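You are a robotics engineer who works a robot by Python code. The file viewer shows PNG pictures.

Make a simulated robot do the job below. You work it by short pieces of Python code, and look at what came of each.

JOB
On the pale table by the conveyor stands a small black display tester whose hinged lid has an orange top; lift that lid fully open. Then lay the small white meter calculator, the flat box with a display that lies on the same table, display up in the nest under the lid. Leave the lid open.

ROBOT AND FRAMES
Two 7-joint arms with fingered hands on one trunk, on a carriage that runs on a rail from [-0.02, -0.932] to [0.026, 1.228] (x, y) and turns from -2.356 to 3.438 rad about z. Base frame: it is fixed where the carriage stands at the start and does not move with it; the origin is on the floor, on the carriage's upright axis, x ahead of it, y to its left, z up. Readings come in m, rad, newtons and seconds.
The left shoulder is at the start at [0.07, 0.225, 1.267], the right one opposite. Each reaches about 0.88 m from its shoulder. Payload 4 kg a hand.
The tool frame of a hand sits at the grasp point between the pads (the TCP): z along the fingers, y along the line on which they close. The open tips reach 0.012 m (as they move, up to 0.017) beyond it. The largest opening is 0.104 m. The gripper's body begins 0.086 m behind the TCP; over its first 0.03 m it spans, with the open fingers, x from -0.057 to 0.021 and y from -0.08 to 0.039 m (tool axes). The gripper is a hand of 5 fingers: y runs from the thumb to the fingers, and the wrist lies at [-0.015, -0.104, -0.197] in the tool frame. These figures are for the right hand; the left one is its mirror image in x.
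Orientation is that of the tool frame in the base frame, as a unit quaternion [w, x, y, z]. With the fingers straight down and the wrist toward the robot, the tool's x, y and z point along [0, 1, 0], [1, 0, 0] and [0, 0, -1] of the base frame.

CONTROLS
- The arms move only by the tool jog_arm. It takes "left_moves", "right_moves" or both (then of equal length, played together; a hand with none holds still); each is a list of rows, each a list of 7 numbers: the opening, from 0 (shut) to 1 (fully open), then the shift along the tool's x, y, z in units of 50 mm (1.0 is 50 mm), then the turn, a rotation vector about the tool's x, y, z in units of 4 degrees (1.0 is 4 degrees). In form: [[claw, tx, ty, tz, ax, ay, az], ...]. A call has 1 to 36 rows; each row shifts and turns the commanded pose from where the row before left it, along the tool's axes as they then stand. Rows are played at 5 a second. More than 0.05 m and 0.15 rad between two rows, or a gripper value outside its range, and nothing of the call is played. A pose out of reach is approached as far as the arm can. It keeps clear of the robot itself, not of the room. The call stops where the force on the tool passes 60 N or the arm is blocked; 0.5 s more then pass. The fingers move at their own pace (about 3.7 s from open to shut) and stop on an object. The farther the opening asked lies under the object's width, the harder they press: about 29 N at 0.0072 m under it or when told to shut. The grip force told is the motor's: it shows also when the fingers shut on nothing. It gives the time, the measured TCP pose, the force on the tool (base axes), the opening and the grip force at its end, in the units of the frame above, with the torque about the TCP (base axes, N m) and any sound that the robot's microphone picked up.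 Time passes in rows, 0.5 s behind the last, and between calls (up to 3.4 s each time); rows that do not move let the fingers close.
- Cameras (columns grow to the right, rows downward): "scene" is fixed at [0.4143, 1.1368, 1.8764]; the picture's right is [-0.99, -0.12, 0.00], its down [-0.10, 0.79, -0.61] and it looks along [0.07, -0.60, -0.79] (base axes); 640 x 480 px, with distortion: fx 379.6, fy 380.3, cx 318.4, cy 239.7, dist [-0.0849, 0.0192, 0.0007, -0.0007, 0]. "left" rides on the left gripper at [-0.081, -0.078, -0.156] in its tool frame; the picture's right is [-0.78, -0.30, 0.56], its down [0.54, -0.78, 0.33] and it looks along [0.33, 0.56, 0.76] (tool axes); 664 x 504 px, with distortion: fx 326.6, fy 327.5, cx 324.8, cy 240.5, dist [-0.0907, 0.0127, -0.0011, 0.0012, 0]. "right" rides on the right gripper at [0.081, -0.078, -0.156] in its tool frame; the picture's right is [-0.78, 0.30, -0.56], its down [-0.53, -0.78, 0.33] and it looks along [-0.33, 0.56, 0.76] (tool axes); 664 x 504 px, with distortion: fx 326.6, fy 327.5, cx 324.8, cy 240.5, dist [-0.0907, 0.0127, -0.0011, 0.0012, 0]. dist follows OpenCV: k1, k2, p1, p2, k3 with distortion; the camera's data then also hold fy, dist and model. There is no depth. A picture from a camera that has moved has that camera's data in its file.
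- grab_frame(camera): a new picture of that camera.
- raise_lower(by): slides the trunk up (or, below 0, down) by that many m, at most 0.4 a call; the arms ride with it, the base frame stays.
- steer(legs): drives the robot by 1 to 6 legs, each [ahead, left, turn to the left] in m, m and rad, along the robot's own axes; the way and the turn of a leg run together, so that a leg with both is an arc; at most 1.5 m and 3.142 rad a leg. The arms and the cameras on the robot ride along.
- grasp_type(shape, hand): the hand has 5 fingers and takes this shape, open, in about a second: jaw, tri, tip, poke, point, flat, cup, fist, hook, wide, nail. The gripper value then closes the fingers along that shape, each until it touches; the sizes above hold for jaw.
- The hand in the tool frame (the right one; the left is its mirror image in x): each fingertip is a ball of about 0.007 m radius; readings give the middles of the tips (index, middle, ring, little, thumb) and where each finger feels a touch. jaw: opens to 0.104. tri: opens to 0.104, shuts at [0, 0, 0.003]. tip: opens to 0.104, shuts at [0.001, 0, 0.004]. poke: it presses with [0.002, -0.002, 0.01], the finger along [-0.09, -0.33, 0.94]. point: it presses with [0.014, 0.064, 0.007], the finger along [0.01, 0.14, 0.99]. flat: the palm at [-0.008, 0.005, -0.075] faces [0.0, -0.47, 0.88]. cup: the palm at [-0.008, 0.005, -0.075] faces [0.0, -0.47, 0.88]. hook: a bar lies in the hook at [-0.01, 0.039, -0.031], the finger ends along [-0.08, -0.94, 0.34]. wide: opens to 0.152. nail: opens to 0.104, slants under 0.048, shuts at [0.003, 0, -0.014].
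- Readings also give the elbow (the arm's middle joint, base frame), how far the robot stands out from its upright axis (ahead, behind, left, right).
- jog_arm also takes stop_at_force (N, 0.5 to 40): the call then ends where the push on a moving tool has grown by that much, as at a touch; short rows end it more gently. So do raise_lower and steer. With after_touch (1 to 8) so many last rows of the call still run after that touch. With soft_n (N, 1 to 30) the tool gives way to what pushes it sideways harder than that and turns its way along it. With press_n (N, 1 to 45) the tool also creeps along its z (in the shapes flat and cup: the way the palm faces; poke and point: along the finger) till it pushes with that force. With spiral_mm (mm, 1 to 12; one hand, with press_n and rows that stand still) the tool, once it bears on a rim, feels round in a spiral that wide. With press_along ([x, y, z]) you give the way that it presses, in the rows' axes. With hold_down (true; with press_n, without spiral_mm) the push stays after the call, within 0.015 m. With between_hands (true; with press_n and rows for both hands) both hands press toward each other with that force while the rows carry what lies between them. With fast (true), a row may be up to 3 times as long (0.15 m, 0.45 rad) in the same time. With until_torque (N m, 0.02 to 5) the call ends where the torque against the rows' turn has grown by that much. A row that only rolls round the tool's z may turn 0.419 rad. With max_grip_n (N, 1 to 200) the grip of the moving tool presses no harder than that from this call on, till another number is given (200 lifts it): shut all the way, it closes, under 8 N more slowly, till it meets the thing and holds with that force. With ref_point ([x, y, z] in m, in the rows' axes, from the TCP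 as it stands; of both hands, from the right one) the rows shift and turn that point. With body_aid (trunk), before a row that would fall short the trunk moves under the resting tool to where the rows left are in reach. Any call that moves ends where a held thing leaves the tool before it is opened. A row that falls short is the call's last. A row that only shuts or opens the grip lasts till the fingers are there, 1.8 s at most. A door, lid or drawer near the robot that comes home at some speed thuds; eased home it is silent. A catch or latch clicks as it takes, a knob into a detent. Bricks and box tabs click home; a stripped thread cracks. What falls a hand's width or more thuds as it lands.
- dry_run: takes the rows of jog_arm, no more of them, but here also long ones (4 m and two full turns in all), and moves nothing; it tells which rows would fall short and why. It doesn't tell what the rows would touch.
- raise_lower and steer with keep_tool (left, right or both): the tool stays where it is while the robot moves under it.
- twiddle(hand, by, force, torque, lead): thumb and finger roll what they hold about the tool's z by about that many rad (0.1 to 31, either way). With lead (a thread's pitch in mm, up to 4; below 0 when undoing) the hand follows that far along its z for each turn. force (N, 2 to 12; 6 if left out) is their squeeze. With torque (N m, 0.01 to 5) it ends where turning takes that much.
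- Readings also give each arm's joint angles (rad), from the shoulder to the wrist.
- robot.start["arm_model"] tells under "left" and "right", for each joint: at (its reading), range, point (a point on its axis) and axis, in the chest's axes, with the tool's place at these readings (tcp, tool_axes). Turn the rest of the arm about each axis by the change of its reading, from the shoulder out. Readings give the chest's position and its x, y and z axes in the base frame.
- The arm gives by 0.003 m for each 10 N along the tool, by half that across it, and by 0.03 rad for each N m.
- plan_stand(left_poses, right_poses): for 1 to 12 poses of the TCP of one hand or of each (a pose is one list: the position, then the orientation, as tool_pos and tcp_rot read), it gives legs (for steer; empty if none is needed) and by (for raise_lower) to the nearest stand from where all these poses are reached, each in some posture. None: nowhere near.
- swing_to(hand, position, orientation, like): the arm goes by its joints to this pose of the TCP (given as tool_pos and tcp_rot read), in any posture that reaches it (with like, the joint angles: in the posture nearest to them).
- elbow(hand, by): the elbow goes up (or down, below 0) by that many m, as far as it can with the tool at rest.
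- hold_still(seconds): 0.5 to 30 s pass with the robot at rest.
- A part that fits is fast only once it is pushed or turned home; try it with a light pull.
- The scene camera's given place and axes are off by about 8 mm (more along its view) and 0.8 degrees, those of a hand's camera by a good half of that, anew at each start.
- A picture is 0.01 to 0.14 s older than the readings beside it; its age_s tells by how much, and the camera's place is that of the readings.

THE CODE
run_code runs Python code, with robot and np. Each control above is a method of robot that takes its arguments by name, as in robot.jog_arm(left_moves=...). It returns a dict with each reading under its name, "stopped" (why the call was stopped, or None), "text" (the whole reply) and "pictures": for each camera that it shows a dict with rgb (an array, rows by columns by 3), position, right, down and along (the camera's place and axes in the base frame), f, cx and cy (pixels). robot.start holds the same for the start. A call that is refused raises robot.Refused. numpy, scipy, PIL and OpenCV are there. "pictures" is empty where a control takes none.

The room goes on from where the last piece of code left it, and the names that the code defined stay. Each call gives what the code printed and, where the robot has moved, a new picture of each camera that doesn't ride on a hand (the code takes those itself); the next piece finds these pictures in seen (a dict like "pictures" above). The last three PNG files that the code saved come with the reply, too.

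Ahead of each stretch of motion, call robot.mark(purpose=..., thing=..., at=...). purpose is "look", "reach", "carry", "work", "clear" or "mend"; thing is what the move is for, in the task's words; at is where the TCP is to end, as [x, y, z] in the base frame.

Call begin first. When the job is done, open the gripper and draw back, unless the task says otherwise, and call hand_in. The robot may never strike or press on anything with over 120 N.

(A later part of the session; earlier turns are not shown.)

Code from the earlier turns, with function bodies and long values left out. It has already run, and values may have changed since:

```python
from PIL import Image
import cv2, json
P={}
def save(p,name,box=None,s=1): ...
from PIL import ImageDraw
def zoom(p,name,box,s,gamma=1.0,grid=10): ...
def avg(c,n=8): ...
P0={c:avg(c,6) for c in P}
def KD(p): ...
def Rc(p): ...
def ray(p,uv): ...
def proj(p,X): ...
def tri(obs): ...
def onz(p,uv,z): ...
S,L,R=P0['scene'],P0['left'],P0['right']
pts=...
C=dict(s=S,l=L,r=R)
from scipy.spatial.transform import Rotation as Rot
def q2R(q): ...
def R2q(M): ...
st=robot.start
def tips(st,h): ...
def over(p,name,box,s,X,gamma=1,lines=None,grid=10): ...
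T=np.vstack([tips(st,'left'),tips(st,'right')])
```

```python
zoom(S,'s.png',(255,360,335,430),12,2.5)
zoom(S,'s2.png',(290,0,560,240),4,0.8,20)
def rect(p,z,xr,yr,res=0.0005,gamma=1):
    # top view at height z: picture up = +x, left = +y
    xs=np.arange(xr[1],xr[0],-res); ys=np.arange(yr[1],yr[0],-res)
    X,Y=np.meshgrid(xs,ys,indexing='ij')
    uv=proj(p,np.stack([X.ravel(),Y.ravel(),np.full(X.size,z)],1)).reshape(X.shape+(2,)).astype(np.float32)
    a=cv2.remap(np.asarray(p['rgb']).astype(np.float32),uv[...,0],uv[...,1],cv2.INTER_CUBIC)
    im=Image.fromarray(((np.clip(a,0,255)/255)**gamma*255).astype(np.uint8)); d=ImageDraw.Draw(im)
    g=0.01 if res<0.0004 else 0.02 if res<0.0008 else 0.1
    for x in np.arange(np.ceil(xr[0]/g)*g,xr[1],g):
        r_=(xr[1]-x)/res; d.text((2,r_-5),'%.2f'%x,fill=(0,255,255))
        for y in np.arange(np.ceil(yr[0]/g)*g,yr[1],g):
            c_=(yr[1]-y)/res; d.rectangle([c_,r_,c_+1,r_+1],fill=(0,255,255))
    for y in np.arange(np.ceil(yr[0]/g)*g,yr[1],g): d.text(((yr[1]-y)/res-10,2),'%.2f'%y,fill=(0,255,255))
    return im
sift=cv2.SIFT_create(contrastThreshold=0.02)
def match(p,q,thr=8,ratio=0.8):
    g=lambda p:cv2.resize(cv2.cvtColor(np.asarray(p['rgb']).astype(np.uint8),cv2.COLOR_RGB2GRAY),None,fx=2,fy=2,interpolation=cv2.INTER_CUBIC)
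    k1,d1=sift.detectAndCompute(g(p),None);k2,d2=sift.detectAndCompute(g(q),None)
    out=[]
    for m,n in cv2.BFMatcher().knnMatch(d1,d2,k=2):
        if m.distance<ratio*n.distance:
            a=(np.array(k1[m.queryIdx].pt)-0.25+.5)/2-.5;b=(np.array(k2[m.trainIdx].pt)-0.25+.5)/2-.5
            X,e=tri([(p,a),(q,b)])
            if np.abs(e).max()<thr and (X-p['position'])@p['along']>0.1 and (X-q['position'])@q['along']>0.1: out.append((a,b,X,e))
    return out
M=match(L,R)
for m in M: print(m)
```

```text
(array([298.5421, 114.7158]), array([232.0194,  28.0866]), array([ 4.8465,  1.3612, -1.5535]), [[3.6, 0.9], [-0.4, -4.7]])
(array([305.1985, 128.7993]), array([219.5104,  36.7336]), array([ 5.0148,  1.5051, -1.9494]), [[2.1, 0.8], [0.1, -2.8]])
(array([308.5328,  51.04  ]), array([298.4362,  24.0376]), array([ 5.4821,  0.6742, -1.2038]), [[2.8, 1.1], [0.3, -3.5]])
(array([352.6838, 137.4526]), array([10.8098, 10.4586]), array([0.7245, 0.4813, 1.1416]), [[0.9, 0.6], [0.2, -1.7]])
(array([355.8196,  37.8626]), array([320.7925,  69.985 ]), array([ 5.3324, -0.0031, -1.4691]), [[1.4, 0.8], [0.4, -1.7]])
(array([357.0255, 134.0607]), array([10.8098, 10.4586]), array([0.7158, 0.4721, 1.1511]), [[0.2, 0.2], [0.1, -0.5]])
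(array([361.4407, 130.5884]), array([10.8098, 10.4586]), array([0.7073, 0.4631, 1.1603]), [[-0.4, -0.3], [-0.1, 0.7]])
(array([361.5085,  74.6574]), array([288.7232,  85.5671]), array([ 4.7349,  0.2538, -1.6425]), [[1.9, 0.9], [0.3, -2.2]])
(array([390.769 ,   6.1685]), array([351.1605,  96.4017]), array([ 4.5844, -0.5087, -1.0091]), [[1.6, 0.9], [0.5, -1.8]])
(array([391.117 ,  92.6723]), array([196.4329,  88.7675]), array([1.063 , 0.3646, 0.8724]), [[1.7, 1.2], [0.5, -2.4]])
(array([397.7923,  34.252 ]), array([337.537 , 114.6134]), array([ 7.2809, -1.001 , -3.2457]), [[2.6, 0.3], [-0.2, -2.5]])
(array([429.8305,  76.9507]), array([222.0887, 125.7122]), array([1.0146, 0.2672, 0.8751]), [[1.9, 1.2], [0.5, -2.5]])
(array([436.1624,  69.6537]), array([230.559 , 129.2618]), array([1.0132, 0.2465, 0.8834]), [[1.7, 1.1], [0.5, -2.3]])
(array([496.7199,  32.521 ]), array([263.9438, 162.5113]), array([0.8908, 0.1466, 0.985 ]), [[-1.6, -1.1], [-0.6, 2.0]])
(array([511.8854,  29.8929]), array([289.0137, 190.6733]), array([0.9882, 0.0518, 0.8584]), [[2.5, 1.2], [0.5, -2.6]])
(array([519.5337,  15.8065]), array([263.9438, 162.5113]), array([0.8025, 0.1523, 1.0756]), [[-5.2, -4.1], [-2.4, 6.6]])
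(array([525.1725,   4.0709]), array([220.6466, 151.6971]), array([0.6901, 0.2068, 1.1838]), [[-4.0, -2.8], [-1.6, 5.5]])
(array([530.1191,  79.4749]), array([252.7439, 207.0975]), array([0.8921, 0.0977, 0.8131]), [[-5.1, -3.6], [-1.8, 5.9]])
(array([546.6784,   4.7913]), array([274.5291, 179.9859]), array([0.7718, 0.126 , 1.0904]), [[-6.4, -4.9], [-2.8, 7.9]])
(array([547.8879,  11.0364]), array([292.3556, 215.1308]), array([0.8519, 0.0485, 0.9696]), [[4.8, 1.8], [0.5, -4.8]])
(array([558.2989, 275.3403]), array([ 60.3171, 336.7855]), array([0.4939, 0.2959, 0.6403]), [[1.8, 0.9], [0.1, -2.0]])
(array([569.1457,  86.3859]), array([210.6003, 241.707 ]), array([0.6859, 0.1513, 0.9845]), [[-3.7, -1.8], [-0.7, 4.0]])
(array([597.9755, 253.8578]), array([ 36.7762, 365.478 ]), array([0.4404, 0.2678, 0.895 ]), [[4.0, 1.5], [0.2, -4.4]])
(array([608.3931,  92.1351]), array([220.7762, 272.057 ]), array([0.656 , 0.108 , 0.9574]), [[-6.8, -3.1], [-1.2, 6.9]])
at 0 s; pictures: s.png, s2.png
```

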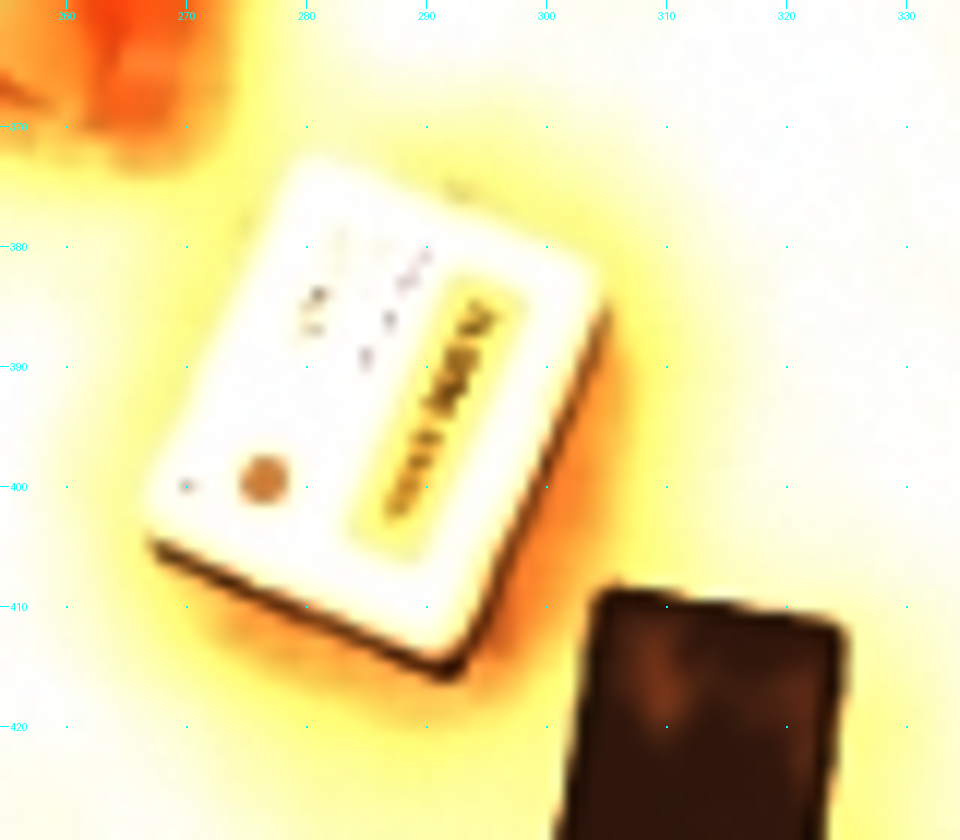

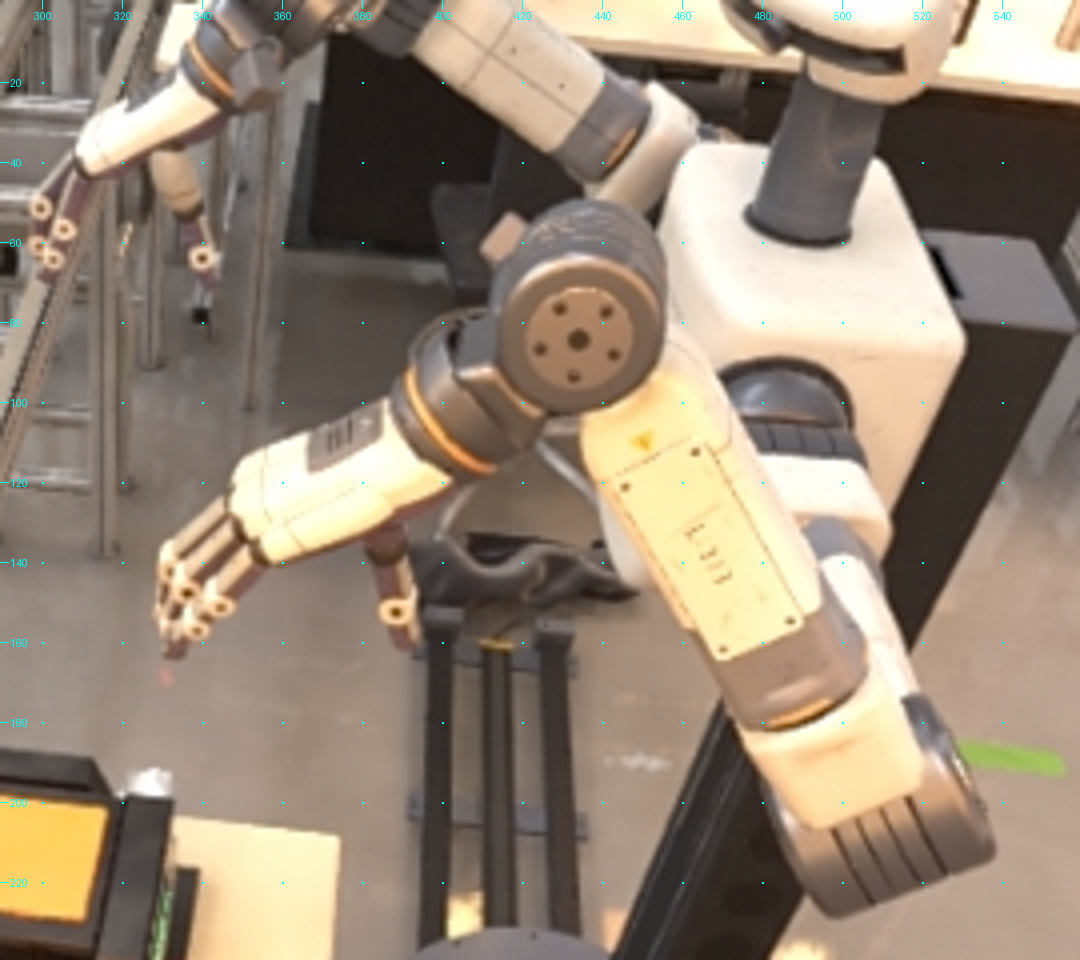

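```python
from scipy.optimize import least_squares
S['cam']='scene';L['cam']='left';R['cam']='right'
for p in (S,L,R): p['st']=st
corr={c:np.zeros(6) for c in ('scene','left','right')}
def fix(p,cr=None):
    c=(cr or corr)[p['cam']]; M=Rc(p); q=dict(p)
    q['position']=np.array(p['position'])+M@c[:3]; M2=M@Rot.from_rotvec(c[3:]).as_matrix()
    q['right'],q['down'],q['along']=M2.T; return q
TR={k:[(C[c],uv) for c,uv in v.items()] for k,v in pts.items() if not k.startswith('handle')}
for i in (1,2,7,8,9,10,11,12,14): TR['m%d'%i]=[(L,M[i][0]),(R,M[i][1])]
# hand features in right-hand tool coordinates
HF={'thumbcap':[(L,'left',(361,380.3)),(R,'right',(294.3,406.5)),(S,'right',(340,64))],
    'pip':[(L,'left',(292.5,198.5)),(R,'right',(362.7,210.3)),(S,'right',(305.3,56.8))],
    'dip':[(L,'left',(310.7,206.3)),(R,'right',(343,218)),(S,'right',(302.7,64.3))]}
KN=[(L,T[1],(294,229.5),2.5),(L,T[2],(272.5,239),2.5),(R,T[6],(360,240.5),2.5),(R,T[7],(382,251),2.5),
    (S,T[4],(390.7,159),1.0),(S,T[0],(332.8,161.8),1.2),(S,T[9],(341.3,70),1.0),(S,T[5],(300.7,68),1.0)]
def t2b(s,h,x):
    x=np.array(x)*([-1,1,1] if h=='left' else 1)
    return np.array(s[h+'_tool_pos'])+q2R(s[h+'_tcp_rot'])@x
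def hand_cam(q,s,h):
    Rm=q2R(s[h+'_tcp_rot']); return Rm
def BA(verbose=True):
    def res(v):
        cr={'scene':v[:6],'left':v[6:12],'right':v[12:18]}
        out=list(v[:6]/np.array([.005,.005,.01,.008,.008,.008]))+list(v[6:18]/np.array([.003,.003,.005,.005,.005,.005]*2))
        cache={}
        def F(p):
            if id(p) not in cache: cache[id(p)]=fix(p,cr)
            return cache[id(p)]
        XX={}
        for k,o in TR.items():
            o=[(F(p),uv) for p,uv in o]; X=tri(o)[0]; XX[k]=X
            for p,uv in o: out+=list((proj(p,X)[0]-uv)/0.6)
        for i,(k,o) in enumerate(HF.items()):
            for p,h,uv in o: out+=list((proj(F(p),t2b(p['st'],h,v[18+3*i:21+3*i]))[0]-uv)/(0.5 if p['cam']=='scene' else 1.5))
        for p,X,uv,sg in KN: out+=list((proj(F(p),X)[0]-uv)/sg)
        z=[XX[k][2] for k in XX if k.startswith('or_')]; out+=list((np.array(z)-np.mean(z))/0.0015)
        z=[XX[k][2] for k in XX if k.startswith('base_')]; out+=list((np.array(z)-np.mean(z))/0.003)
        z=[XX[k][2] for k in XX if k.startswith('table_')]; out+=list((np.array(z)-np.mean(z))/0.003)
        return np.array(out)
    v0=np.concatenate([corr['scene'],corr['left'],corr['right'],[0.01,-0.06,-0.02,0.015,0.05,-0.04,0.015,0.06,-0.02]])
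    r=least_squares(res,v0,x_scale=0.003,loss='soft_l1',f_scale=2)
    corr['scene'],corr['left'],corr['right']=r.x[:6],r.x[6:12],r.x[12:18]
    print(corr,r.x[18:],r.cost,len(r.fun))
    if verbose:
        for k,o in TR.items():
            if k[0]!='m': print(k,*tri([(fix(p),uv) for p,uv in o]))
BA()
for k in ('handle_left','handle_right'): print(k,*tri([(fix(C[c]),uv) for c,uv in pts[k].items()]))
ims=[rect(fix(p),1.035,(0.44,0.74),(0.26,0.52),0.0005,0.55) for p in (S,L,R)]
def hcat(ims,name):
    W=Image.new('RGB',(sum(i.width for i in ims),max(i.height for i in ims)));x=0
    for i in ims: W.paste(i,(x,0));x+=i.width
    W.save(name)
hcat(ims,'t.png')
```

```text
{'scene': array([ 0.0028, -0.0004, -0.0015, -0.0017, -0.0004, -0.0088]), 'left': array([-0.002 ,  0.0033, -0.0049, -0.0076, -0.0007,  0.003 ]), 'right': array([-0.0016, -0.0017,  0.0046,  0.0049,  0.0033,  0.0047])} [ 0.0108 -0.0561 -0.0196  0.0179  0.0417 -0.0377  0.0161  0.05   -0.0143] 30.984328512939992 172
or_far_right [0.6458 0.3535 1.0369] [[0.6, 0.3], [-0.1, -0.2], [0.9, -0.9]]
or_far_left [0.6487 0.4646 1.0348] [[-0.3, -0.3], [0.1, 0.6]]
or_near_left [0.5163 0.4669 1.0365] [[0.1, 0.0], [-0.0, -0.1]]
or_near_right [0.5132 0.3575 1.039 ] [[0.1, 0.1], [-0.1, -0.3]]
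green [0.6478 0.5435 0.9166] [[0.0, 0.0], [-0.0, -0.0]]
smallbtn [0.5889 0.5447 0.9094] [[0.1, 0.0], [-0.0, -0.1]]
base_near_left [0.452  0.5959 0.8749] [[0.2, 0.1], [-0.1, -0.3]]
base_near_right [0.4457 0.2687 0.8768] [[-0.1, -0.0], [-0.1, 0.0], [-0.1, 0.4]]
table_far_right [0.7234 0.1929 0.8638] [[0.2, -0.0], [-0.7, 0.2], [0.5, 0.1]]
tower_near_left [0.4709 0.4935 1.0286] [[-0.0, -0.0], [0.0, 0.1]]
tower_far_left [0.5054 0.4929 1.027 ] [[-0.2, -0.1], [0.1, 0.4]]
tower_near_right [0.4675 0.3307 1.0275] [[-0.0, -0.0], [0.0, 0.1]]
tower_far_right [0.5036 0.329  1.0244] [[0.2, 0.1], [-0.1, -0.5]]
lid_far_right [0.6543 0.3354 1.0285] [[-0.2, 0.0], [0.3, -0.4], [-0.7, 0.3]]
lid_near_left [0.5085 0.4843 1.0306] [[0.1, 0.1], [-0.1, -0.3]]
lid_far_left [0.6569 0.4826 1.0293] [[-0.0, -0.0], [0.0, 0.0]]
table_near_right [0.3244 0.2008 0.8601] [[-0.1, 0.0], [-0.2, 0.4]]
handle_left [0.6907 0.4443 1.0279] [[0.7, 1.0], [0.2, -2.3], [-0.8, -0.4]]
handle_right [0.6911 0.3716 1.0264] [[0.7, 0.3], [-0.7, -0.5], [1.0, -0.1]]
at 0 s; pictures: t.png
```

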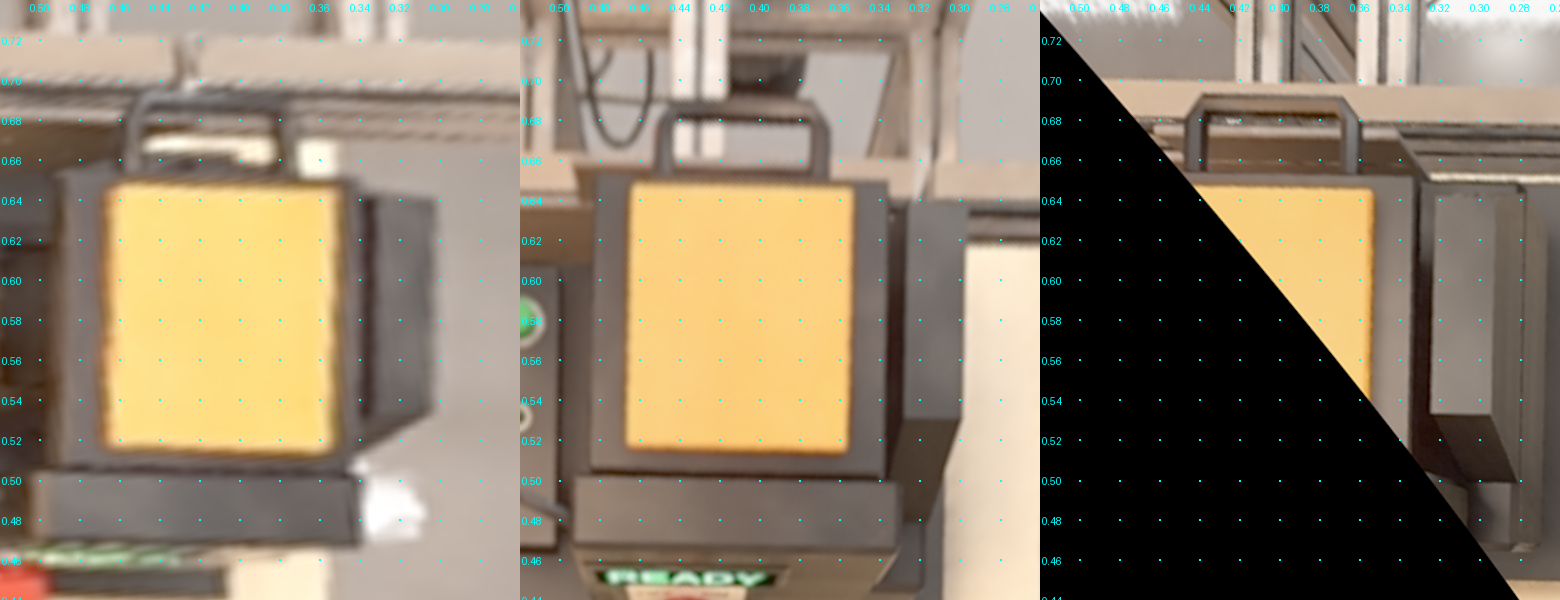

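```python
Sf=fix(S)
for z in (0.88,0.895):
    cs=np.array([onz(Sf,uv,z) for uv in [(279.5,371.5),(305,381.5),(292,414),(265.5,402.5)]])
    print(cs,cs.mean(0),[round(np.linalg.norm(cs[i]-cs[(i+1)%4]),4) for i in range(4)],np.degrees(np.arctan2(*(cs[2]-cs[1]+cs[3]-cs[0])[[1,0]])))
print('dark',[onz(Sf,uv,0.93) for uv in [(304,408),(325,411),(318,472),(295,468)]])
print(tri([(Sf,(304.5,409)),(fix(L),(273,397.5))]),tri([(Sf,(325,411.5)),(fix(L),(277,415))]))
print('nest foot',onz(Sf,(270.5,258.5),0.876),onz(Sf,(301,262.5),0.876))
for z in (.94,.95,.96,.97): print(z,onz(Sf,(268,243),z),onz(Sf,(301,246.5),z))
R0=np.array([[0,1,0],[1,0,0],[0,0,-1.]]).T
def Rz(a): return Rot.from_euler('z',a,degrees=True).as_matrix()
def Ry(a): return Rot.from_euler('y',a,degrees=True).as_matrix()
def Rx(a): return Rot.from_euler('x',a,degrees=True).as_matrix()
YAW=-1.0
H=np.array([0.507,0.414,1.028]); B=np.array([0.692,0.411,1.026])
def arc(th,phi):
    return H+Rz(YAW)@Ry(-th)@Rz(-YAW)@(B-H), Rz(YAW)@Ry(-phi)@R0
pl=lambda p,M:[float(x) for x in p]+R2q(M)
rp=[pl(*arc(t,f)) for t,f in [(0,-10),(30,20),(60,48),(90,72),(110,88)]]
lp=[pl([0.53,0.87,0.88],Rz(-105)@R0),pl([0.59,0.41,0.97],Rz(-91)@R0),pl([0.59,0.41,1.07],Rz(-91)@R0)]
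print(robot.plan_stand(left_poses=lp,right_poses=rp)['text'])
lp2=[pl([0.53,0.87,0.88],Rz(75)@R0),pl([0.59,0.41,0.97],Rz(89)@R0),pl([0.59,0.41,1.07],Rz(89)@R0)]
print(robot.plan_stand(left_poses=lp+lp2,right_poses=rp)['text'])
hcat([rect(Sf,0.865,(0.2,0.9),(0.15,1.15),0.001,0.8)],'t.png')
zoom(L,'l.png',(140,330,330,504),5,0.7)
```

```text
[[0.5501 0.8269 0.88  ]
 [0.4796 0.8438 0.88  ]
 [0.4995 0.9278 0.88  ]
 [0.5704 0.9096 0.88  ]] [0.5249 0.877  0.88  ] [np.float64(0.0725), np.float64(0.0863), np.float64(0.0732), np.float64(0.0852)] 76.40322369877356
[[0.548  0.8315 0.895 ]
 [0.4785 0.8482 0.895 ]
 [0.4982 0.931  0.895 ]
 [0.568  0.913  0.895 ]] [0.5232 0.8809 0.895 ] [np.float64(0.0714), np.float64(0.085), np.float64(0.0721), np.float64(0.0839)] 76.40322369877353
dark [array([0.4692, 0.921 , 0.93  ]), array([0.4189, 0.9213, 0.93  ]), array([0.4185, 1.0512, 0.93  ]), array([0.4696, 1.05  , 0.93  ])]
(array([0.4652, 0.9274, 0.9476]), [[0.6, 0.2], [-0.1, -0.7]]) (array([0.4229, 0.9261, 0.9496]), [[-1.8, -0.6], [0.3, 2.3]])
nest foot [0.6474 0.473  0.876 ] [0.5482 0.4752 0.876 ]
0.94 [0.6519 0.4595 0.94  ] [0.5487 0.4592 0.94  ]
0.95 [0.6493 0.4668 0.95  ] [0.5472 0.4665 0.95  ]
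0.96 [0.6468 0.474  0.96  ] [0.5458 0.4737 0.96  ]
0.97 [0.6442 0.4812 0.97  ] [0.5443 0.4809 0.97  ]
legs: [[0.0113, 0.5327, 0.0], [0.0, 0.0, -0.262]]
by: 0.0
legs: None
by: None
at 0 s; pictures: scene, t.png, l.png
```

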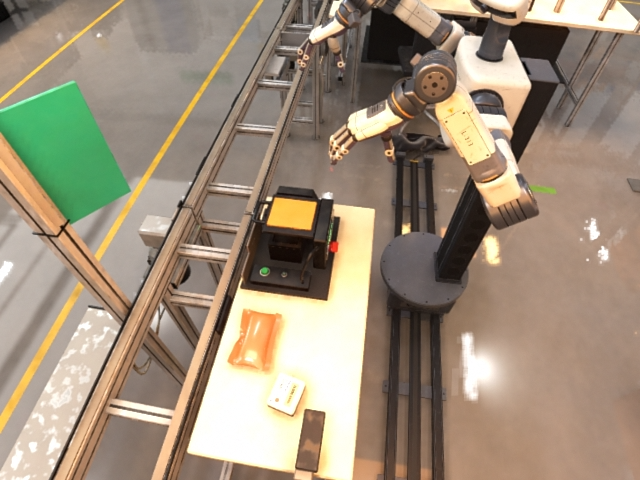

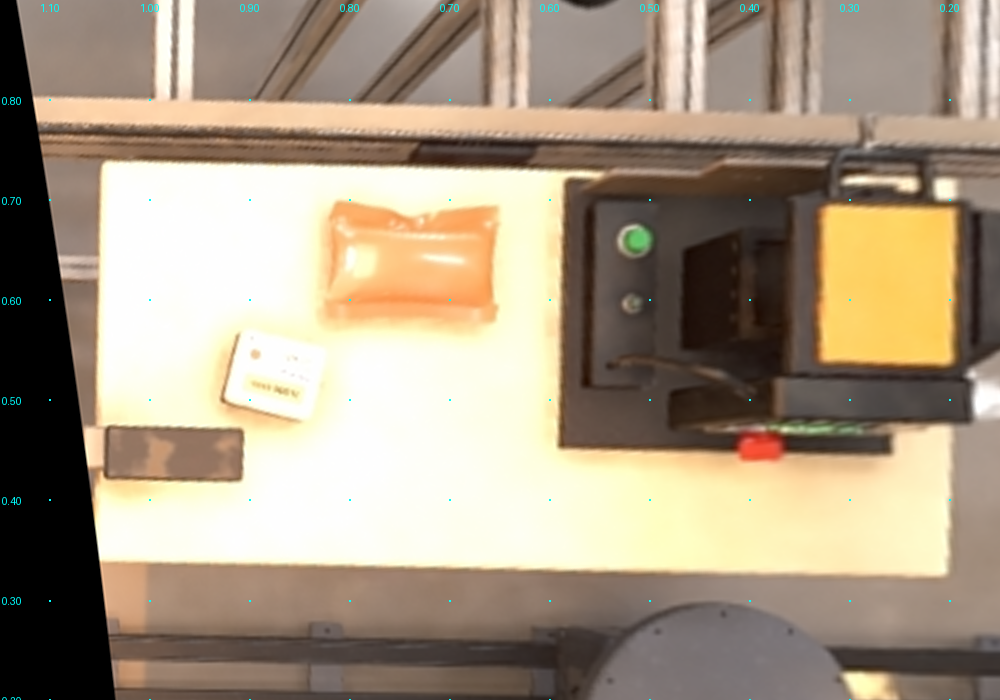

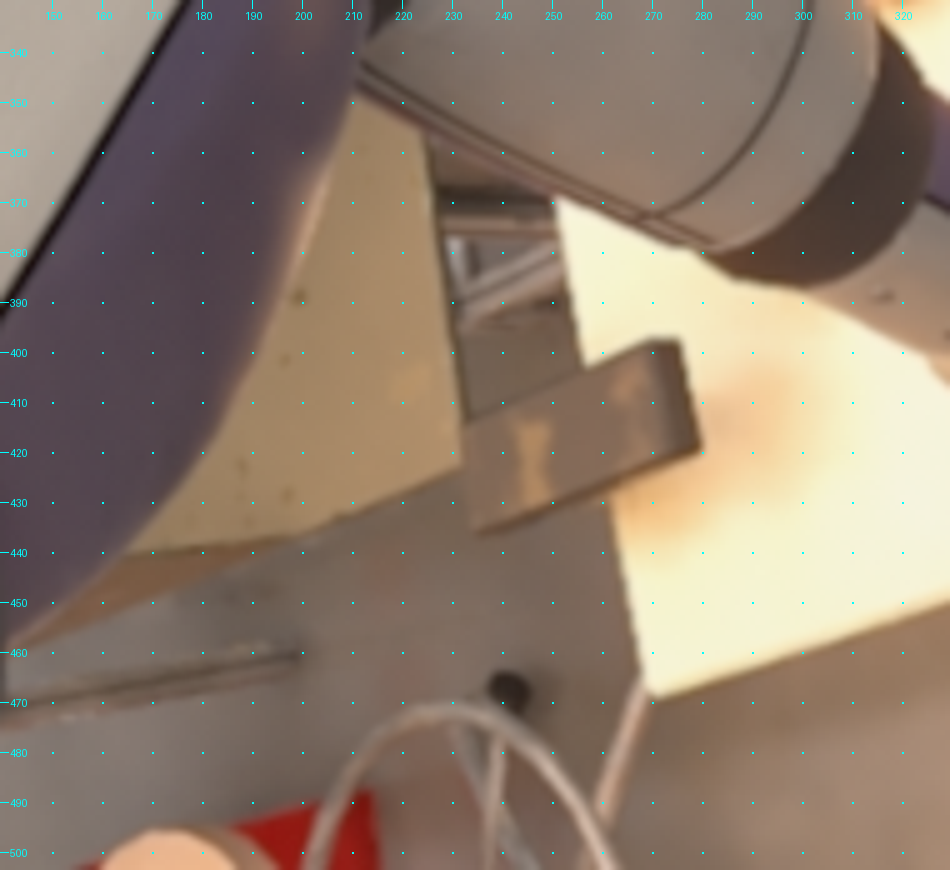

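```python
AM=st['arm_model']
def fk(h,q,chest,Rch=np.eye(3),full=False):
    m=AM[h]; Rm=np.eye(3); t=np.zeros(3); Ps=[];As=[]
    for i in range(7):
        p=np.array(m['point'][i]);a=np.array(m['axis'][i]);a=a/np.linalg.norm(a)
        Ps.append(Rm@p+t);As.append(Rm@a)
        Ri=Rot.from_rotvec(a*(q[i]-m['at'][i])).as_matrix()
        t=t+Rm@(p-Ri@p);Rm=Rm@Ri
    pos=chest+Rch@(Rm@np.array(m['tcp'])+t); Rt=Rch@Rm@np.array(m['tool_axes']).T
    if full: return pos,Rt,np.array(Ps)@Rch.T+chest,np.array(As)@Rch.T
    return pos,Rt
def ik(h,p,Rt,chest,q0,Rch=np.eye(3)):
    lo,hi=np.array(AM[h]['range']).T; q=np.array(q0,float)
    for it in range(80):
        pp,RR,Ps,As=fk(h,q,chest,Rch,True)
        e=np.r_[p-pp,0.3*Rot.from_matrix(Rt@RR.T).as_rotvec()]
        if np.linalg.norm(e)<2e-4:break
        J=np.vstack([np.cross(As,pp-Ps).T,0.3*As.T])
        w=np.clip(np.minimum(q-lo,hi-q)/0.3,0.05,1); Jw=J*w
        dq=w*(Jw.T@np.linalg.solve(Jw@Jw.T+1e-4*np.eye(6),e)); dq*=min(1,0.2/np.abs(dq).max())
        q=np.clip(q+dq,lo+.02,hi-.02)
    return q,np.linalg.norm(e)
from scipy.spatial.transform import Slerp
def follow(h,poses,chest,q0,Rch=np.eye(3),n=8):
    q=np.array(q0);p0,Ra=fk(h,q,chest,Rch)
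    for p,Rb in poses:
        p=np.array(p);sl=Slerp([0,1],Rot.from_matrix([Ra,Rb]));em=0
        for s in np.linspace(0,1,n+1)[1:]:
            q,e=ik(h,p0+(p-p0)*s,sl(s).as_matrix(),chest,q,Rch);em=max(em,e)
        Ps=fk(h,q,chest,Rch,True)[2]
        print('  ',np.round(p,3),'err %.4f'%em,'q',np.round(q,2),'elbow',np.round(Ps[3],2),'wrist',np.round(Ps[5],3)); p0,Ra=p,Rb
    return q
for d in (0.42,0.5):
    ch=np.array([0.0213*d,d,1.2665]);print(d)
    follow('right',[arc(t,f) for t,f in [(0,-10),(30,20),(60,45),(90,65),(110,80)]],ch,st['right_joint angles'])
    for a,b in((-103.6,-91),(76.4,89),(-13.6,-1)):
        print(' left',a)
        follow('left',[([0.524,0.879,0.885],Rz(a)@R0),([0.596,0.41,1.07],Rz(b)@R0),([0.596,0.41,0.97],Rz(b)@R0)],ch,st['left_joint angles'])
print(robot.plan_stand(left_poses=lp)['text'],robot.plan_stand(right_poses=rp)['text'],robot.plan_stand(left_poses=lp2)['text'])
```

```text
0.42
   [0.692 0.411 1.026] err 0.0000 q [ 1.57  0.18 -1.66  1.12 -1.94  1.23 -2.11] elbow [0.42 0.15 1.26] wrist [0.623 0.397 1.238]
   [0.668 0.411 1.119] err 0.0000 q [ 1.72  0.35 -1.75  1.68 -2.46  1.29 -1.58] elbow [0.4  0.1  1.31] wrist [0.502 0.399 1.268]
   [0.601 0.413 1.187] err 0.0000 q [ 1.91  0.33 -1.95  2.07 -2.81  1.6  -1.18] elbow [0.39 0.1  1.37] wrist [0.388 0.401 1.253]
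   [0.509 0.414 1.213] err 0.0002 q [ 2.29 -0.12 -2.33  2.32 -2.65  1.99 -0.5 ] elbow [0.34 0.25 1.48] wrist [0.286 0.403 1.202]
   [0.446 0.415 1.203] err 0.0896 q [ 2.45 -0.38 -2.42  2.39 -2.28  1.99 -0.01] elbow [0.29 0.33 1.5 ] wrist [0.256 0.394 1.183]
 left -103.6
   [0.524 0.879 0.885] err 0.1149 q [-1.13  2.23  0.4   1.13  2.84 -1.16 -2.3 ] elbow [0.28 0.91 1.34] wrist [0.555 0.964 1.184]
   [0.596 0.41  1.07 ] err 0.1386 q [-1.13  2.55  1.04  1.46  2.52 -0.76 -1.  ] elbow [0.35 0.82 1.38] wrist [0.594 0.626 1.321]
   [0.596 0.41  0.97 ] err 0.1930 q [-1.13  2.55  0.87  1.5   2.67 -0.55 -1.2 ] elbow [0.35 0.82 1.38] wrist [0.59  0.647 1.265]
 left 76.4
   [0.524 0.879 0.885] err 0.0054 q [-1.13  2.55  0.15  1.7   1.24 -0.85  2.55] elbow [0.34 0.83 1.37] wrist [0.486 0.782 1.086]
   [0.596 0.41  1.07 ] err 0.2959 q [-1.13  2.55  1.22  1.55  1.71 -1.78  2.9 ] elbow [0.35 0.82 1.38] wrist [0.565 0.587 1.365]
   [0.596 0.41  0.97 ] err 0.3292 q [-1.13  2.55  1.07  1.6   1.66 -1.58  2.97] elbow [0.35 0.82 1.38] wrist [0.563 0.595 1.314]
 left -13.6
   [0.524 0.879 0.885] err 0.0001 q [ 0.06  1.1  -0.18  1.65  1.17 -0.87 -0.12] elbow [0.11 0.95 1.11] wrist [0.426 0.918 1.082]
   [0.596 0.41  1.07 ] err 0.0001 q [ 0.97  0.09 -0.81  1.7   0.31 -1.84  0.85] elbow [0.37 0.66 1.09] wrist [0.492 0.427 1.267]
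   [0.596 0.41  0.97 ] err 0.0000 q [ 0.8   0.13 -0.88  1.65  0.21 -1.64  0.88] elbow [0.33 0.67 1.04] wrist [0.492 0.427 1.167]
0.5
   [0.692 0.411 1.026] err 0.0000 q [ 1.57  0.39 -1.65  1.26 -1.94  1.21 -2.16] elbow [0.4  0.17 1.26] wrist [0.623 0.397 1.238]
   [0.668 0.411 1.119] err 0.0000 q [ 1.68  0.58 -1.7   1.81 -2.49  1.25 -1.68] elbow [0.38 0.11 1.3 ] wrist [0.502 0.399 1.268]
   [0.601 0.413 1.187] err 0.0001 q [ 2.09  0.51 -2.18  2.21 -2.84  1.46 -1.06] elbow [0.35 0.12 1.41] wrist [0.388 0.401 1.253]
   [0.509 0.414 1.213] err 0.0002 q [ 2.34  0.04 -2.53  2.49 -2.82  1.99 -0.42] elbow [0.34 0.27 1.49] wrist [0.286 0.403 1.202]
   [0.446 0.415 1.203] err 0.0935 q [ 2.45 -0.38 -2.55  2.49 -2.29  1.99  0.2 ] elbow [0.29 0.41 1.5 ] wrist [0.253 0.43  1.178]
 left -103.6
   [0.524 0.879 0.885] err 0.0986 q [-1.13  2.29  0.43  1.3   2.84 -1.01 -2.18] elbow [0.3  0.97 1.35] wrist [0.562 0.97  1.167]
   [0.596 0.41  1.07 ] err 0.2148 q [-1.13  2.55  1.11  1.48  2.41 -0.68 -0.82] elbow [0.35 0.9  1.38] wrist [0.589 0.693 1.34 ]
   [0.596 0.41  0.97 ] err 0.2636 q [-1.13  2.55  0.95  1.52  2.51 -0.47 -0.97] elbow [0.35 0.9  1.38] wrist [0.585 0.707 1.286]
 left 76.4
   [0.524 0.879 0.885] err 0.0370 q [-1.13  2.55  0.35  1.8   1.23 -1.04  2.64] elbow [0.35 0.91 1.37] wrist [0.489 0.792 1.109]
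   [0.596 0.41  1.07 ] err 0.3690 q [-1.13  2.55  1.26  1.53  1.76 -1.76  2.98] elbow [0.35 0.9  1.39] wrist [0.567 0.667 1.379]
   [0.596 0.41  0.97 ] err 0.3907 q [-1.13  2.55  1.12  1.58  1.7  -1.57  2.98] elbow [0.35 0.9  1.38] wrist [0.567 0.673 1.33 ]
 left -13.6
   [0.524 0.879 0.885] err 0.0002 q [ 0.15  1.09 -0.36  1.82  0.95 -0.88  0.2 ] elbow [0.12 1.02 1.11] wrist [0.426 0.918 1.082]
   [0.596 0.41  1.07 ] err 0.0001 q [ 1.02 -0.1  -0.88  1.51  0.24 -1.82  0.91] elbow [0.37 0.67 1.1 ] wrist [0.492 0.427 1.267]
   [0.596 0.41  0.97 ] err 0.0002 q [ 0.86 -0.06 -0.97  1.47  0.15 -1.63  0.96] elbow [0.35 0.69 1.06] wrist [0.492 0.427 1.167]
legs: [[0.0113, 0.5327, 0.0], [0.0, 0.0, -0.262]]
by: 0.0 legs: [[0.0059, 0.2791, 0.0], [0.0, 0.0, 0.524]]
by: 0.0 legs: [[0.005, 0.2329, 0.0], [0.0, 0.0, -0.262]]
by: 0.0
at 0 s; pictures: scene
```

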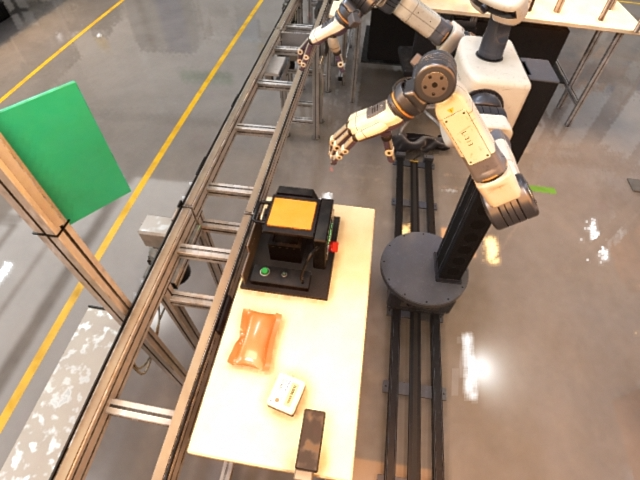

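```python
def ik(h,p,Rt,chest,q0,Rch=np.eye(3),its=25):
    lo,hi=np.array(AM[h]['range']).T; q=np.array(q0,float)
    for it in range(its):
        pp,RR,Ps,As=fk(h,q,chest,Rch,True)
        e=np.r_[p-pp,0.3*Rot.from_matrix(Rt@RR.T).as_rotvec()]
        J=np.vstack([np.cross(As,pp-Ps).T,0.3*As.T]); Jp=J.T@np.linalg.inv(J@J.T+1e-4*np.eye(6))
        g=np.exp(-(q-lo)/0.3)-np.exp(-(hi-q)/0.3)
        dq=Jp@e+((np.eye(7)-np.linalg.pinv(J)@J)@g*0.15 if it<its-6 else 0); dq*=min(1,0.2/(1e-9+np.abs(dq).max()))
        q=np.clip(q+dq,lo+.02,hi-.02)
    return q,np.linalg.norm(e)
for d,z in ((0.45,1.2665),(0.53,1.2665),(0.5,1.35)):
    ch=np.array([0.0213*d,d,z]);print(d,z)
    follow('right',[arc(t,f) for t,f in [(0,-10),(30,15),(60,35),(90,50),(110,58)]],ch,st['right_joint angles'],n=5)
    for a,b in((-103.6,-91),(76.4,89)):
        print(' left',a)
        follow('left',[([0.524,0.879,0.885],Rz(a)@R0),([0.596,0.41,1.05],Rz(b)@R0),([0.596,0.41,0.97],Rz(b)@R0)],ch,st['left_joint angles'],n=6)
print('left opens')
for d in (0,0.2,0.45):
    print(d);follow('left',[arc(t,f) for t,f in [(0,-10),(30,20),(60,45),(90,65),(110,80)]],np.array([0.0213*d,d,1.2665]),st['left_joint angles'],n=5)
```

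```text
0.45 1.2665
   [0.692 0.411 1.026] err 0.0000 q [ 1.63  0.25 -1.77  1.18 -1.85  1.16 -2.1 ] elbow [0.41 0.16 1.28] wrist [0.623 0.397 1.238]
   [0.668 0.411 1.119] err 0.0000 q [ 1.8   0.41 -1.81  1.68 -2.3   1.21 -1.63] elbow [0.39 0.11 1.33] wrist [0.516 0.399 1.282]
   [0.601 0.413 1.187] err 0.0000 q [ 2.03  0.42 -1.98  2.08 -2.58  1.43 -1.22] elbow [0.37 0.1  1.4 ] wrist [0.402 0.401 1.289]
   [0.509 0.414 1.213] err 0.0000 q [ 2.33  0.17 -2.21  2.4  -2.58  1.73 -0.72] elbow [0.33 0.18 1.49] wrist [0.291 0.403 1.26 ]
   [0.446 0.415 1.203] err 0.0215 q [ 2.49 -0.23 -2.29  2.49 -2.35  1.91 -0.24] elbow [0.29 0.32 1.52] wrist [0.233 0.415 1.22 ]
 left -103.6
   [0.524 0.879 0.885] err 0.1521 q [-1.13  2.27  0.47  1.09  2.84 -1.19 -2.28] elbow [0.29 0.93 1.35] wrist [0.578 0.976 1.21 ]
   [0.596 0.41  1.05 ] err 0.2000 q [-1.13  2.55  1.05  1.4   2.52 -0.74 -0.98] elbow [0.35 0.85 1.38] wrist [0.606 0.669 1.33 ]
   [0.596 0.41  0.97 ] err 0.2482 q [-1.13  2.55  0.94  1.43  2.59 -0.59 -1.11] elbow [0.35 0.85 1.38] wrist [0.604 0.679 1.296]
 left 76.4
   [0.524 0.879 0.885] err 0.0375 q [-1.13  2.47  0.32  1.74  1.18 -1.01  2.55] elbow [0.33 0.88 1.36] wrist [0.494 0.781 1.105]
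   [0.596 0.41  1.05 ] err 0.3711 q [-1.13  2.55  1.14  1.42  1.81 -1.75  2.94] elbow [0.35 0.85 1.38] wrist [0.597 0.652 1.357]
   [0.596 0.41  0.97 ] err 0.3967 q [-1.13  2.55  1.05  1.46  1.76 -1.61  2.98] elbow [0.35 0.85 1.38] wrist [0.595 0.656 1.323]
0.53 1.2665
   [0.692 0.411 1.026] err 0.0000 q [ 1.64  0.45 -1.77  1.3  -1.86  1.13 -2.17] elbow [0.4  0.18 1.28] wrist [0.623 0.397 1.238]
   [0.668 0.411 1.119] err 0.0000 q [ 1.76  0.63 -1.76  1.79 -2.34  1.17 -1.75] elbow [0.36 0.12 1.32] wrist [0.516 0.399 1.282]
   [0.601 0.413 1.187] err 0.0000 q [ 1.92  0.72 -1.88  2.2  -2.69  1.38 -1.41] elbow [0.33 0.09 1.35] wrist [0.402 0.401 1.289]
   [0.509 0.414 1.213] err 0.0291 q [ 2.28  0.53 -2.28  2.49 -2.84  1.7  -0.9 ] elbow [0.32 0.15 1.45] wrist [0.308 0.406 1.263]
   [0.446 0.415 1.203] err 0.1139 q [ 2.49 -0.01 -2.53  2.49 -2.64  1.97 -0.22] elbow [0.3  0.32 1.53] wrist [0.288 0.437 1.228]
 left -103.6
   [0.524 0.879 0.885] err 0.1272 q [-1.13  2.33  0.48  1.29  2.84 -1.01 -2.16] elbow [0.31 0.99 1.35] wrist [0.58  0.976 1.185]
   [0.596 0.41  1.05 ] err 0.2813 q [-1.13  2.55  1.09  1.4   2.45 -0.67 -0.83] elbow [0.35 0.93 1.38] wrist [0.606 0.743 1.345]
   [0.596 0.41  0.97 ] err 0.3230 q [-1.13  2.55  1.    1.44  2.48 -0.52 -0.91] elbow [0.35 0.93 1.38] wrist [0.603 0.748 1.312]
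 left 76.4
   [0.524 0.879 0.885] err 0.0663 q [-1.13  2.55  0.44  1.8   1.23 -1.13  2.67] elbow [0.35 0.94 1.37] wrist [0.497 0.798 1.125]
   [0.596 0.41  1.05 ] err 0.4420 q [-1.13  2.55  1.17  1.39  1.87 -1.73  2.98] elbow [0.35 0.93 1.38] wrist [0.603 0.736 1.368]
   [0.596 0.41  0.97 ] err 0.4570 q [-1.13  2.55  1.08  1.44  1.81 -1.59  2.98] elbow [0.35 0.93 1.38] wrist [0.599 0.737 1.334]
0.5 1.35
   [0.692 0.411 1.026] err 0.0000 q [ 1.49  0.35 -1.79  1.2  -1.97  1.04 -2.1 ] elbow [0.41 0.18 1.32] wrist [0.623 0.397 1.238]
   [0.668 0.411 1.119] err 0.0000 q [ 1.63  0.53 -1.85  1.73 -2.51  1.13 -1.59] elbow [0.38 0.12 1.36] wrist [0.516 0.399 1.282]
   [0.601 0.413 1.187] err 0.0000 q [ 1.9   0.53 -2.14  2.15 -2.84  1.41 -1.12] elbow [0.37 0.12 1.44] wrist [0.402 0.401 1.289]
   [0.509 0.414 1.213] err 0.0084 q [ 2.19  0.09 -2.53  2.45 -2.81  1.83 -0.46] elbow [0.37 0.26 1.53] wrist [0.291 0.403 1.26 ]
   [0.446 0.415 1.203] err 0.0530 q [ 2.22 -0.38 -2.55  2.49 -2.43  1.99  0.11] elbow [0.34 0.41 1.52] wrist [0.228 0.43  1.224]
 left -103.6
   [0.524 0.879 0.885] err 0.2488 q [-1.13  2.32  0.5   1.19  2.84 -0.98 -2.29] elbow [0.3  0.97 1.44] wrist [0.587 0.975 1.287]
   [0.596 0.41  1.05 ] err 0.2963 q [-1.13  2.55  0.97  1.43  2.54 -0.53 -1.  ] elbow [0.35 0.9  1.46] wrist [0.603 0.723 1.387]
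   [0.596 0.41  0.97 ] err 0.3559 q [-1.13  2.55  0.9   1.45  2.58 -0.4  -1.11] elbow [0.35 0.9  1.46] wrist [0.6   0.73  1.365]
 left 76.4
   [0.524 0.879 0.885] err 0.1732 q [-1.13  2.55  0.33  1.69  1.13 -0.96  2.78] elbow [0.35 0.91 1.45] wrist [0.515 0.814 1.199]
   [0.596 0.41  1.05 ] err 0.4349 q [-1.13  2.55  1.06  1.45  1.79 -1.59  2.98] elbow [0.35 0.9  1.47] wrist [0.598 0.707 1.413]
   [0.596 0.41  0.97 ] err 0.4629 q [-1.13  2.55  0.98  1.48  1.72 -1.46  2.98] elbow [0.35 0.9  1.46] wrist [0.594 0.713 1.383]
left opens
0
   [0.692 0.411 1.026] err 0.0254 q [-1.13  2.46  0.57  1.06  2.23 -0.68  0.07] elbow [0.32 0.43 1.37] wrist [0.624 0.427 1.257]
   [0.668 0.411 1.119] err 0.0000 q [-0.78  2.13  0.46  1.64  1.02 -0.32  1.09] elbow [0.22 0.51 1.39] wrist [0.503 0.429 1.268]
   [0.601 0.413 1.187] err 0.0000 q [-0.37  1.64  0.28  2.04  0.12 -0.47  1.53] elbow [0.1  0.56 1.29] wrist [0.388 0.431 1.253]
   [0.509 0.414 1.213] err 0.0000 q [-0.43  0.89  0.61  2.3   0.25 -0.34  0.79] elbow [-0.    0.5   1.07] wrist [0.286 0.433 1.202]
   [0.446 0.415 1.203] err 0.0000 q [-0.54  0.55  0.66  2.33  0.2   0.06  0.65] elbow [-0.06  0.41  1.02] wrist [0.234 0.434 1.134]
0.2
   [0.692 0.411 1.026] err 0.0742 q [-1.13  2.55  0.81  1.32  1.72 -0.76  0.77] elbow [0.34 0.6  1.38] wrist [0.618 0.477 1.275]
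   [0.668 0.411 1.119] err 0.0282 q [-0.96  2.43  0.75  1.85  0.72 -0.73  1.66] elbow [0.3  0.64 1.41] wrist [0.503 0.429 1.269]
   [0.601 0.413 1.187] err 0.0000 q [-0.84  2.26  0.66  2.27  0.07 -1.11  2.07] elbow [0.25 0.68 1.41] wrist [0.388 0.431 1.253]
   [0.509 0.414 1.213] err 0.0470 q [-0.91  2.16  0.51  2.49 -0.46 -1.59  2.13] elbow [0.24 0.7  1.37] wrist [0.313 0.443 1.199]
   [0.446 0.415 1.203] err 0.0695 q [-1.13  2.24  0.38  2.49 -1.01 -1.99  2.05] elbow [0.28 0.69 1.34] wrist [0.279 0.448 1.128]
0.45
   [0.692 0.411 1.026] err 0.3100 q [-1.13  2.55  1.06  1.38  1.46 -0.97  1.31] elbow [0.35 0.85 1.38] wrist [0.61  0.672 1.339]
   [0.668 0.411 1.119] err 0.2895 q [-1.13  2.55  1.17  1.76  0.78 -1.21  1.8 ] elbow [0.35 0.85 1.38] wrist [0.519 0.586 1.326]
   [0.601 0.413 1.187] err 0.2286 q [-1.13  2.55  1.19  2.11  0.36 -1.68  2.03] elbow [0.35 0.85 1.38] wrist [0.415 0.549 1.3  ]
   [0.509 0.414 1.213] err 0.2482 q [-1.13  2.55  1.12  2.37  0.01 -1.99  2.08] elbow [0.35 0.85 1.38] wrist [0.337 0.553 1.265]
   [0.446 0.415 1.203] err 0.4861 q [-1.13  2.55  1.29  2.49 -1.21 -1.99  0.62] elbow [0.35 0.85 1.39] wrist [0.291 0.547 1.295]
at 0 s; pictures: none, as the robot has not moved
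```

```python
def rv(a,t):
    K=np.array([[0,-a[2],a[1]],[a[2],0,-a[0]],[-a[1],a[0],0]]);return np.eye(3)+np.sin(t)*K+(1-np.cos(t))*K@K
AMn={h:dict(P=np.array(m['point']),A=np.array(m['axis'])/np.linalg.norm(m['axis'],axis=1)[:,None],at=np.array(m['at']),tcp=np.array(m['tcp']),T=np.array(m['tool_axes']).T) for h,m in AM.items()}
def fk(h,q,chest,Rch=np.eye(3),full=False):
    m=AMn[h]; Rm=np.eye(3); t=np.zeros(3); Ps=[];As=[]
    for i in range(7):
        p=m['P'][i];a=m['A'][i];Ps.append(Rm@p+t);As.append(Rm@a);Ri=rv(a,q[i]-m['at'][i]);t=t+Rm@(p-Ri@p);Rm=Rm@Ri
    pos=chest+Rch@(Rm@m['tcp']+t); Rt=Rch@Rm@m['T']
    if full: return pos,Rt,np.array(Ps)@Rch.T+chest,np.array(As)@Rch.T
    return pos,Rt
rng=np.random.default_rng(0)
def allik(h,p,Rt,ch,Rch=np.eye(3),n=14):
    lo,hi=np.array(AM[h]['range']).T;out={}
    for i in range(n):
        q0=np.array([0.8,0.5,-0.8,1.4,rng.uniform(-2.5,2.5),rng.choice([-1.2,1.2]),rng.uniform(-2.5,2.5)])
        q,e=ik(h,np.array(p),Rt,ch,q0,Rch,its=70)
        if e<1e-3:
            mg=np.minimum(q-lo,hi-q).min();k=(q[5]>0,q[1]>1.57)
            if k not in out or mg>out[k][0]: out[k]=(round(mg,2),np.round(q,2),np.round(fk(h,q,ch,Rch,True)[2][3],2))
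    return [out[k] for k in sorted(out)]
for d in (0.33,0.42,0.5):
    ch=np.array([0.0213*d,d,1.2665]);print('d',d)
    for t,f in [(0,-5),(60,40),(90,58),(110,68)]: print(' R',t,allik('right',*arc(t,f),ch))
    for p,a in (([0.524,0.879,0.885],-103.6),([0.596,0.41,0.97],-91),([0.524,0.879,0.885],76.4),([0.596,0.41,0.97],89)): print(' L',p,a,allik('left',p,Rz(a)@R0,ch))
```

```text
d 0.33
 R 0 [(np.float64(0.35), array([ 1.41, -0.05, -1.39,  0.96,  0.85, -1.34,  1.04]), array([0.41, 0.14, 1.22])), (np.float64(0.35), array([ 1.57, -0.05, -1.71,  0.96, -2.  ,  1.19, -2.  ]), array([0.42, 0.14, 1.26]))]
 R 60 [(np.float64(0.33), array([ 0.97, -0.06, -0.99,  1.83, -0.36, -1.68,  0.91]), array([0.36, 0.14, 1.08])), (np.float64(0.37), array([ 2.07,  0.01, -2.03,  1.83, -2.49,  1.48, -1.06]), array([0.38, 0.12, 1.42]))]
 R 90 [(np.float64(0.27), array([ 0.68, -0.13, -1.1 ,  2.09, -0.9 , -1.59,  0.77]), array([0.29, 0.17, 1.01])), (np.float64(0.27), array([ 0.68, -0.13, -1.1 ,  2.09,  2.24,  1.59, -2.37]), array([0.29, 0.17, 1.01]))]
 R 110 [(np.float64(0.28), array([ 0.43, -0.12, -1.24,  2.17, -1.26, -1.43,  0.79]), array([0.22, 0.17, 0.97])), (np.float64(0.28), array([ 0.45, -0.12, -1.25,  2.17,  1.89,  1.45, -2.34]), array([0.23, 0.16, 0.97]))]
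 L [0.524, 0.879, 0.885] -103.6 []
 L [0.596, 0.41, 0.97] -91 [(np.float64(0.78), array([ 1.17,  0.53, -1.21,  1.32,  1.71, -1.22, -0.95]), array([0.36, 0.71, 1.16])), (np.float64(0.88), array([ 1.41,  0.56, -1.61,  1.32, -1.13,  1.01,  2.12]), array([0.37, 0.72, 1.22]))]
 L [0.524, 0.879, 0.885] 76.4 [(np.float64(0.56), array([ 0.69,  1.15, -0.95,  1.54,  0.6 , -1.45,  1.76]), array([0.18, 0.86, 1.16])), (np.float64(0.5), array([ 1.22,  1.21, -1.66,  1.54, -2.36,  1.31, -1.21]), array([0.21, 0.87, 1.22]))]
 L [0.596, 0.41, 0.97] 89 [(np.float64(0.27), array([ 1.66,  0.05, -2.05,  1.19,  1.54, -1.74,  2.65]), array([0.42, 0.55, 1.29])), (np.float64(0.28), array([ 1.67,  0.05, -2.07,  1.19, -1.59,  1.72, -0.49]), array([0.42, 0.55, 1.29]))]
d 0.42
 R 0 [(np.float64(0.62), array([ 1.41,  0.21, -1.42,  1.22,  0.91, -1.33,  1.05]), array([0.41, 0.14, 1.22])), (np.float64(0.02), array([ 0.88, -0.35, -0.13,  1.22,  2.84,  1.59, -2.89]), array([0.34, 0.32, 1.08]))]
 R 60 [(np.float64(0.4), array([ 0.78,  0.04, -0.76,  2.05, -0.36, -1.61,  0.68]), array([0.33, 0.19, 1.03])), (np.float64(0.22), array([ 2.04,  0.3 , -2.03,  2.05, -2.64,  1.49, -1.12]), array([0.38, 0.11, 1.41]))]
 R 90 [(np.float64(0.18), array([ 0.67,  0.12, -1.02,  2.34, -0.76, -1.6 ,  0.76]), array([0.3 , 0.17, 1.01])), (np.float64(0.18), array([ 2.38, -0.08, -2.3 ,  2.34, -2.54,  1.82, -0.52]), array([0.32, 0.24, 1.5 ]))]
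 R 110 [(np.float64(0.09), array([ 0.4 ,  0.11, -1.15,  2.43, -1.16, -1.41,  0.76]), array([0.22, 0.17, 0.96])), (np.float64(0.09), array([ 0.39,  0.11, -1.15,  2.43,  1.98,  1.4 , -2.39]), array([0.22, 0.18, 0.96]))]
 L [0.524, 0.879, 0.885] -103.6 [(np.float64(0.45), array([ 1.07,  0.98, -1.29,  0.87,  2.05, -1.56, -2.03]), array([0.26, 0.92, 1.17])), (np.float64(0.56), array([ 1.32,  0.98, -1.79,  0.87, -0.79,  1.44,  1.03]), array([0.28, 0.92, 1.21]))]
 L [0.596, 0.41, 0.97] -91 [(np.float64(0.76), array([ 1.26,  0.36, -1.36,  1.25,  1.73, -1.1 , -0.83]), array([0.39, 0.75, 1.17])), (np.float64(0.75), array([ 1.43,  0.37, -1.64,  1.25, -1.17,  0.95,  2.26]), array([0.4 , 0.75, 1.22]))]
 L [0.524, 0.879, 0.885] 76.4 [(np.float64(0.47), array([ 1.06,  1.11, -1.46,  1.7 ,  0.7 , -1.54,  2.06]), array([0.23, 0.94, 1.19])), (np.float64(0.51), array([ 1.3 ,  1.11, -1.77,  1.7 , -2.35,  1.46, -1.  ]), array([0.24, 0.94, 1.22]))]
 L [0.596, 0.41, 0.97] 89 [(np.float64(0.17), array([ 1.56, -0.19, -1.94,  0.89,  1.48, -1.84,  2.61]), array([0.41, 0.56, 1.26])), (np.float64(0.2), array([ 1.59, -0.2 , -2.01,  0.89, -1.59,  1.8 , -0.53]), array([0.41, 0.56, 1.27]))]
d 0.5
 R 0 [(np.float64(0.82), array([ 1.57,  0.42, -1.68,  1.35,  1.11, -1.17,  1.08]), array([0.4 , 0.15, 1.26])), (np.float64(0.8), array([ 1.54,  0.42, -1.63,  1.35, -2.06,  1.19, -2.08]), array([0.4 , 0.15, 1.26]))]
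 R 60 [(np.float64(0.32), array([ 0.7 ,  0.2 , -0.59,  2.19, -0.22, -1.56,  0.59]), array([0.31, 0.22, 1.02])), (np.float64(0.1), array([ 2.01,  0.58, -2.03,  2.19, -2.76,  1.43, -1.22]), array([0.35, 0.1 , 1.38]))]
 R 90 []
 R 110 []
 L [0.524, 0.879, 0.885] -103.6 [(np.float64(0.57), array([ 1.01,  1.  , -1.23,  1.16,  2.  , -1.43, -1.8 ]), array([0.25, 1.  , 1.17])), (np.float64(0.73), array([ 1.33,  1.01, -1.79,  1.16, -0.84,  1.28,  1.24]), array([0.27, 1.  , 1.22]))]
 L [0.596, 0.41, 0.97] -91 [(np.float64(0.57), array([ 1.43,  0.17, -1.65,  1.12,  1.95, -0.92, -0.81]), array([0.42, 0.76, 1.22])), (np.float64(0.56), array([ 1.3 ,  0.16, -1.42,  1.12, -1.42,  1.05,  2.37]), array([0.41, 0.76, 1.18]))]
 L [0.524, 0.879, 0.885] 76.4 [(np.float64(0.42), array([ 1.34,  0.96, -1.83,  1.78,  0.83, -1.58,  2.32]), array([0.28, 0.99, 1.21])), (np.float64(0.45), array([ 1.39,  0.96, -1.9 ,  1.78, -2.29,  1.56, -0.81]), array([0.29, 0.99, 1.22]))]
 L [0.596, 0.41, 0.97] 89 []
at 0 s; pictures: none, as the robot has not moved
```

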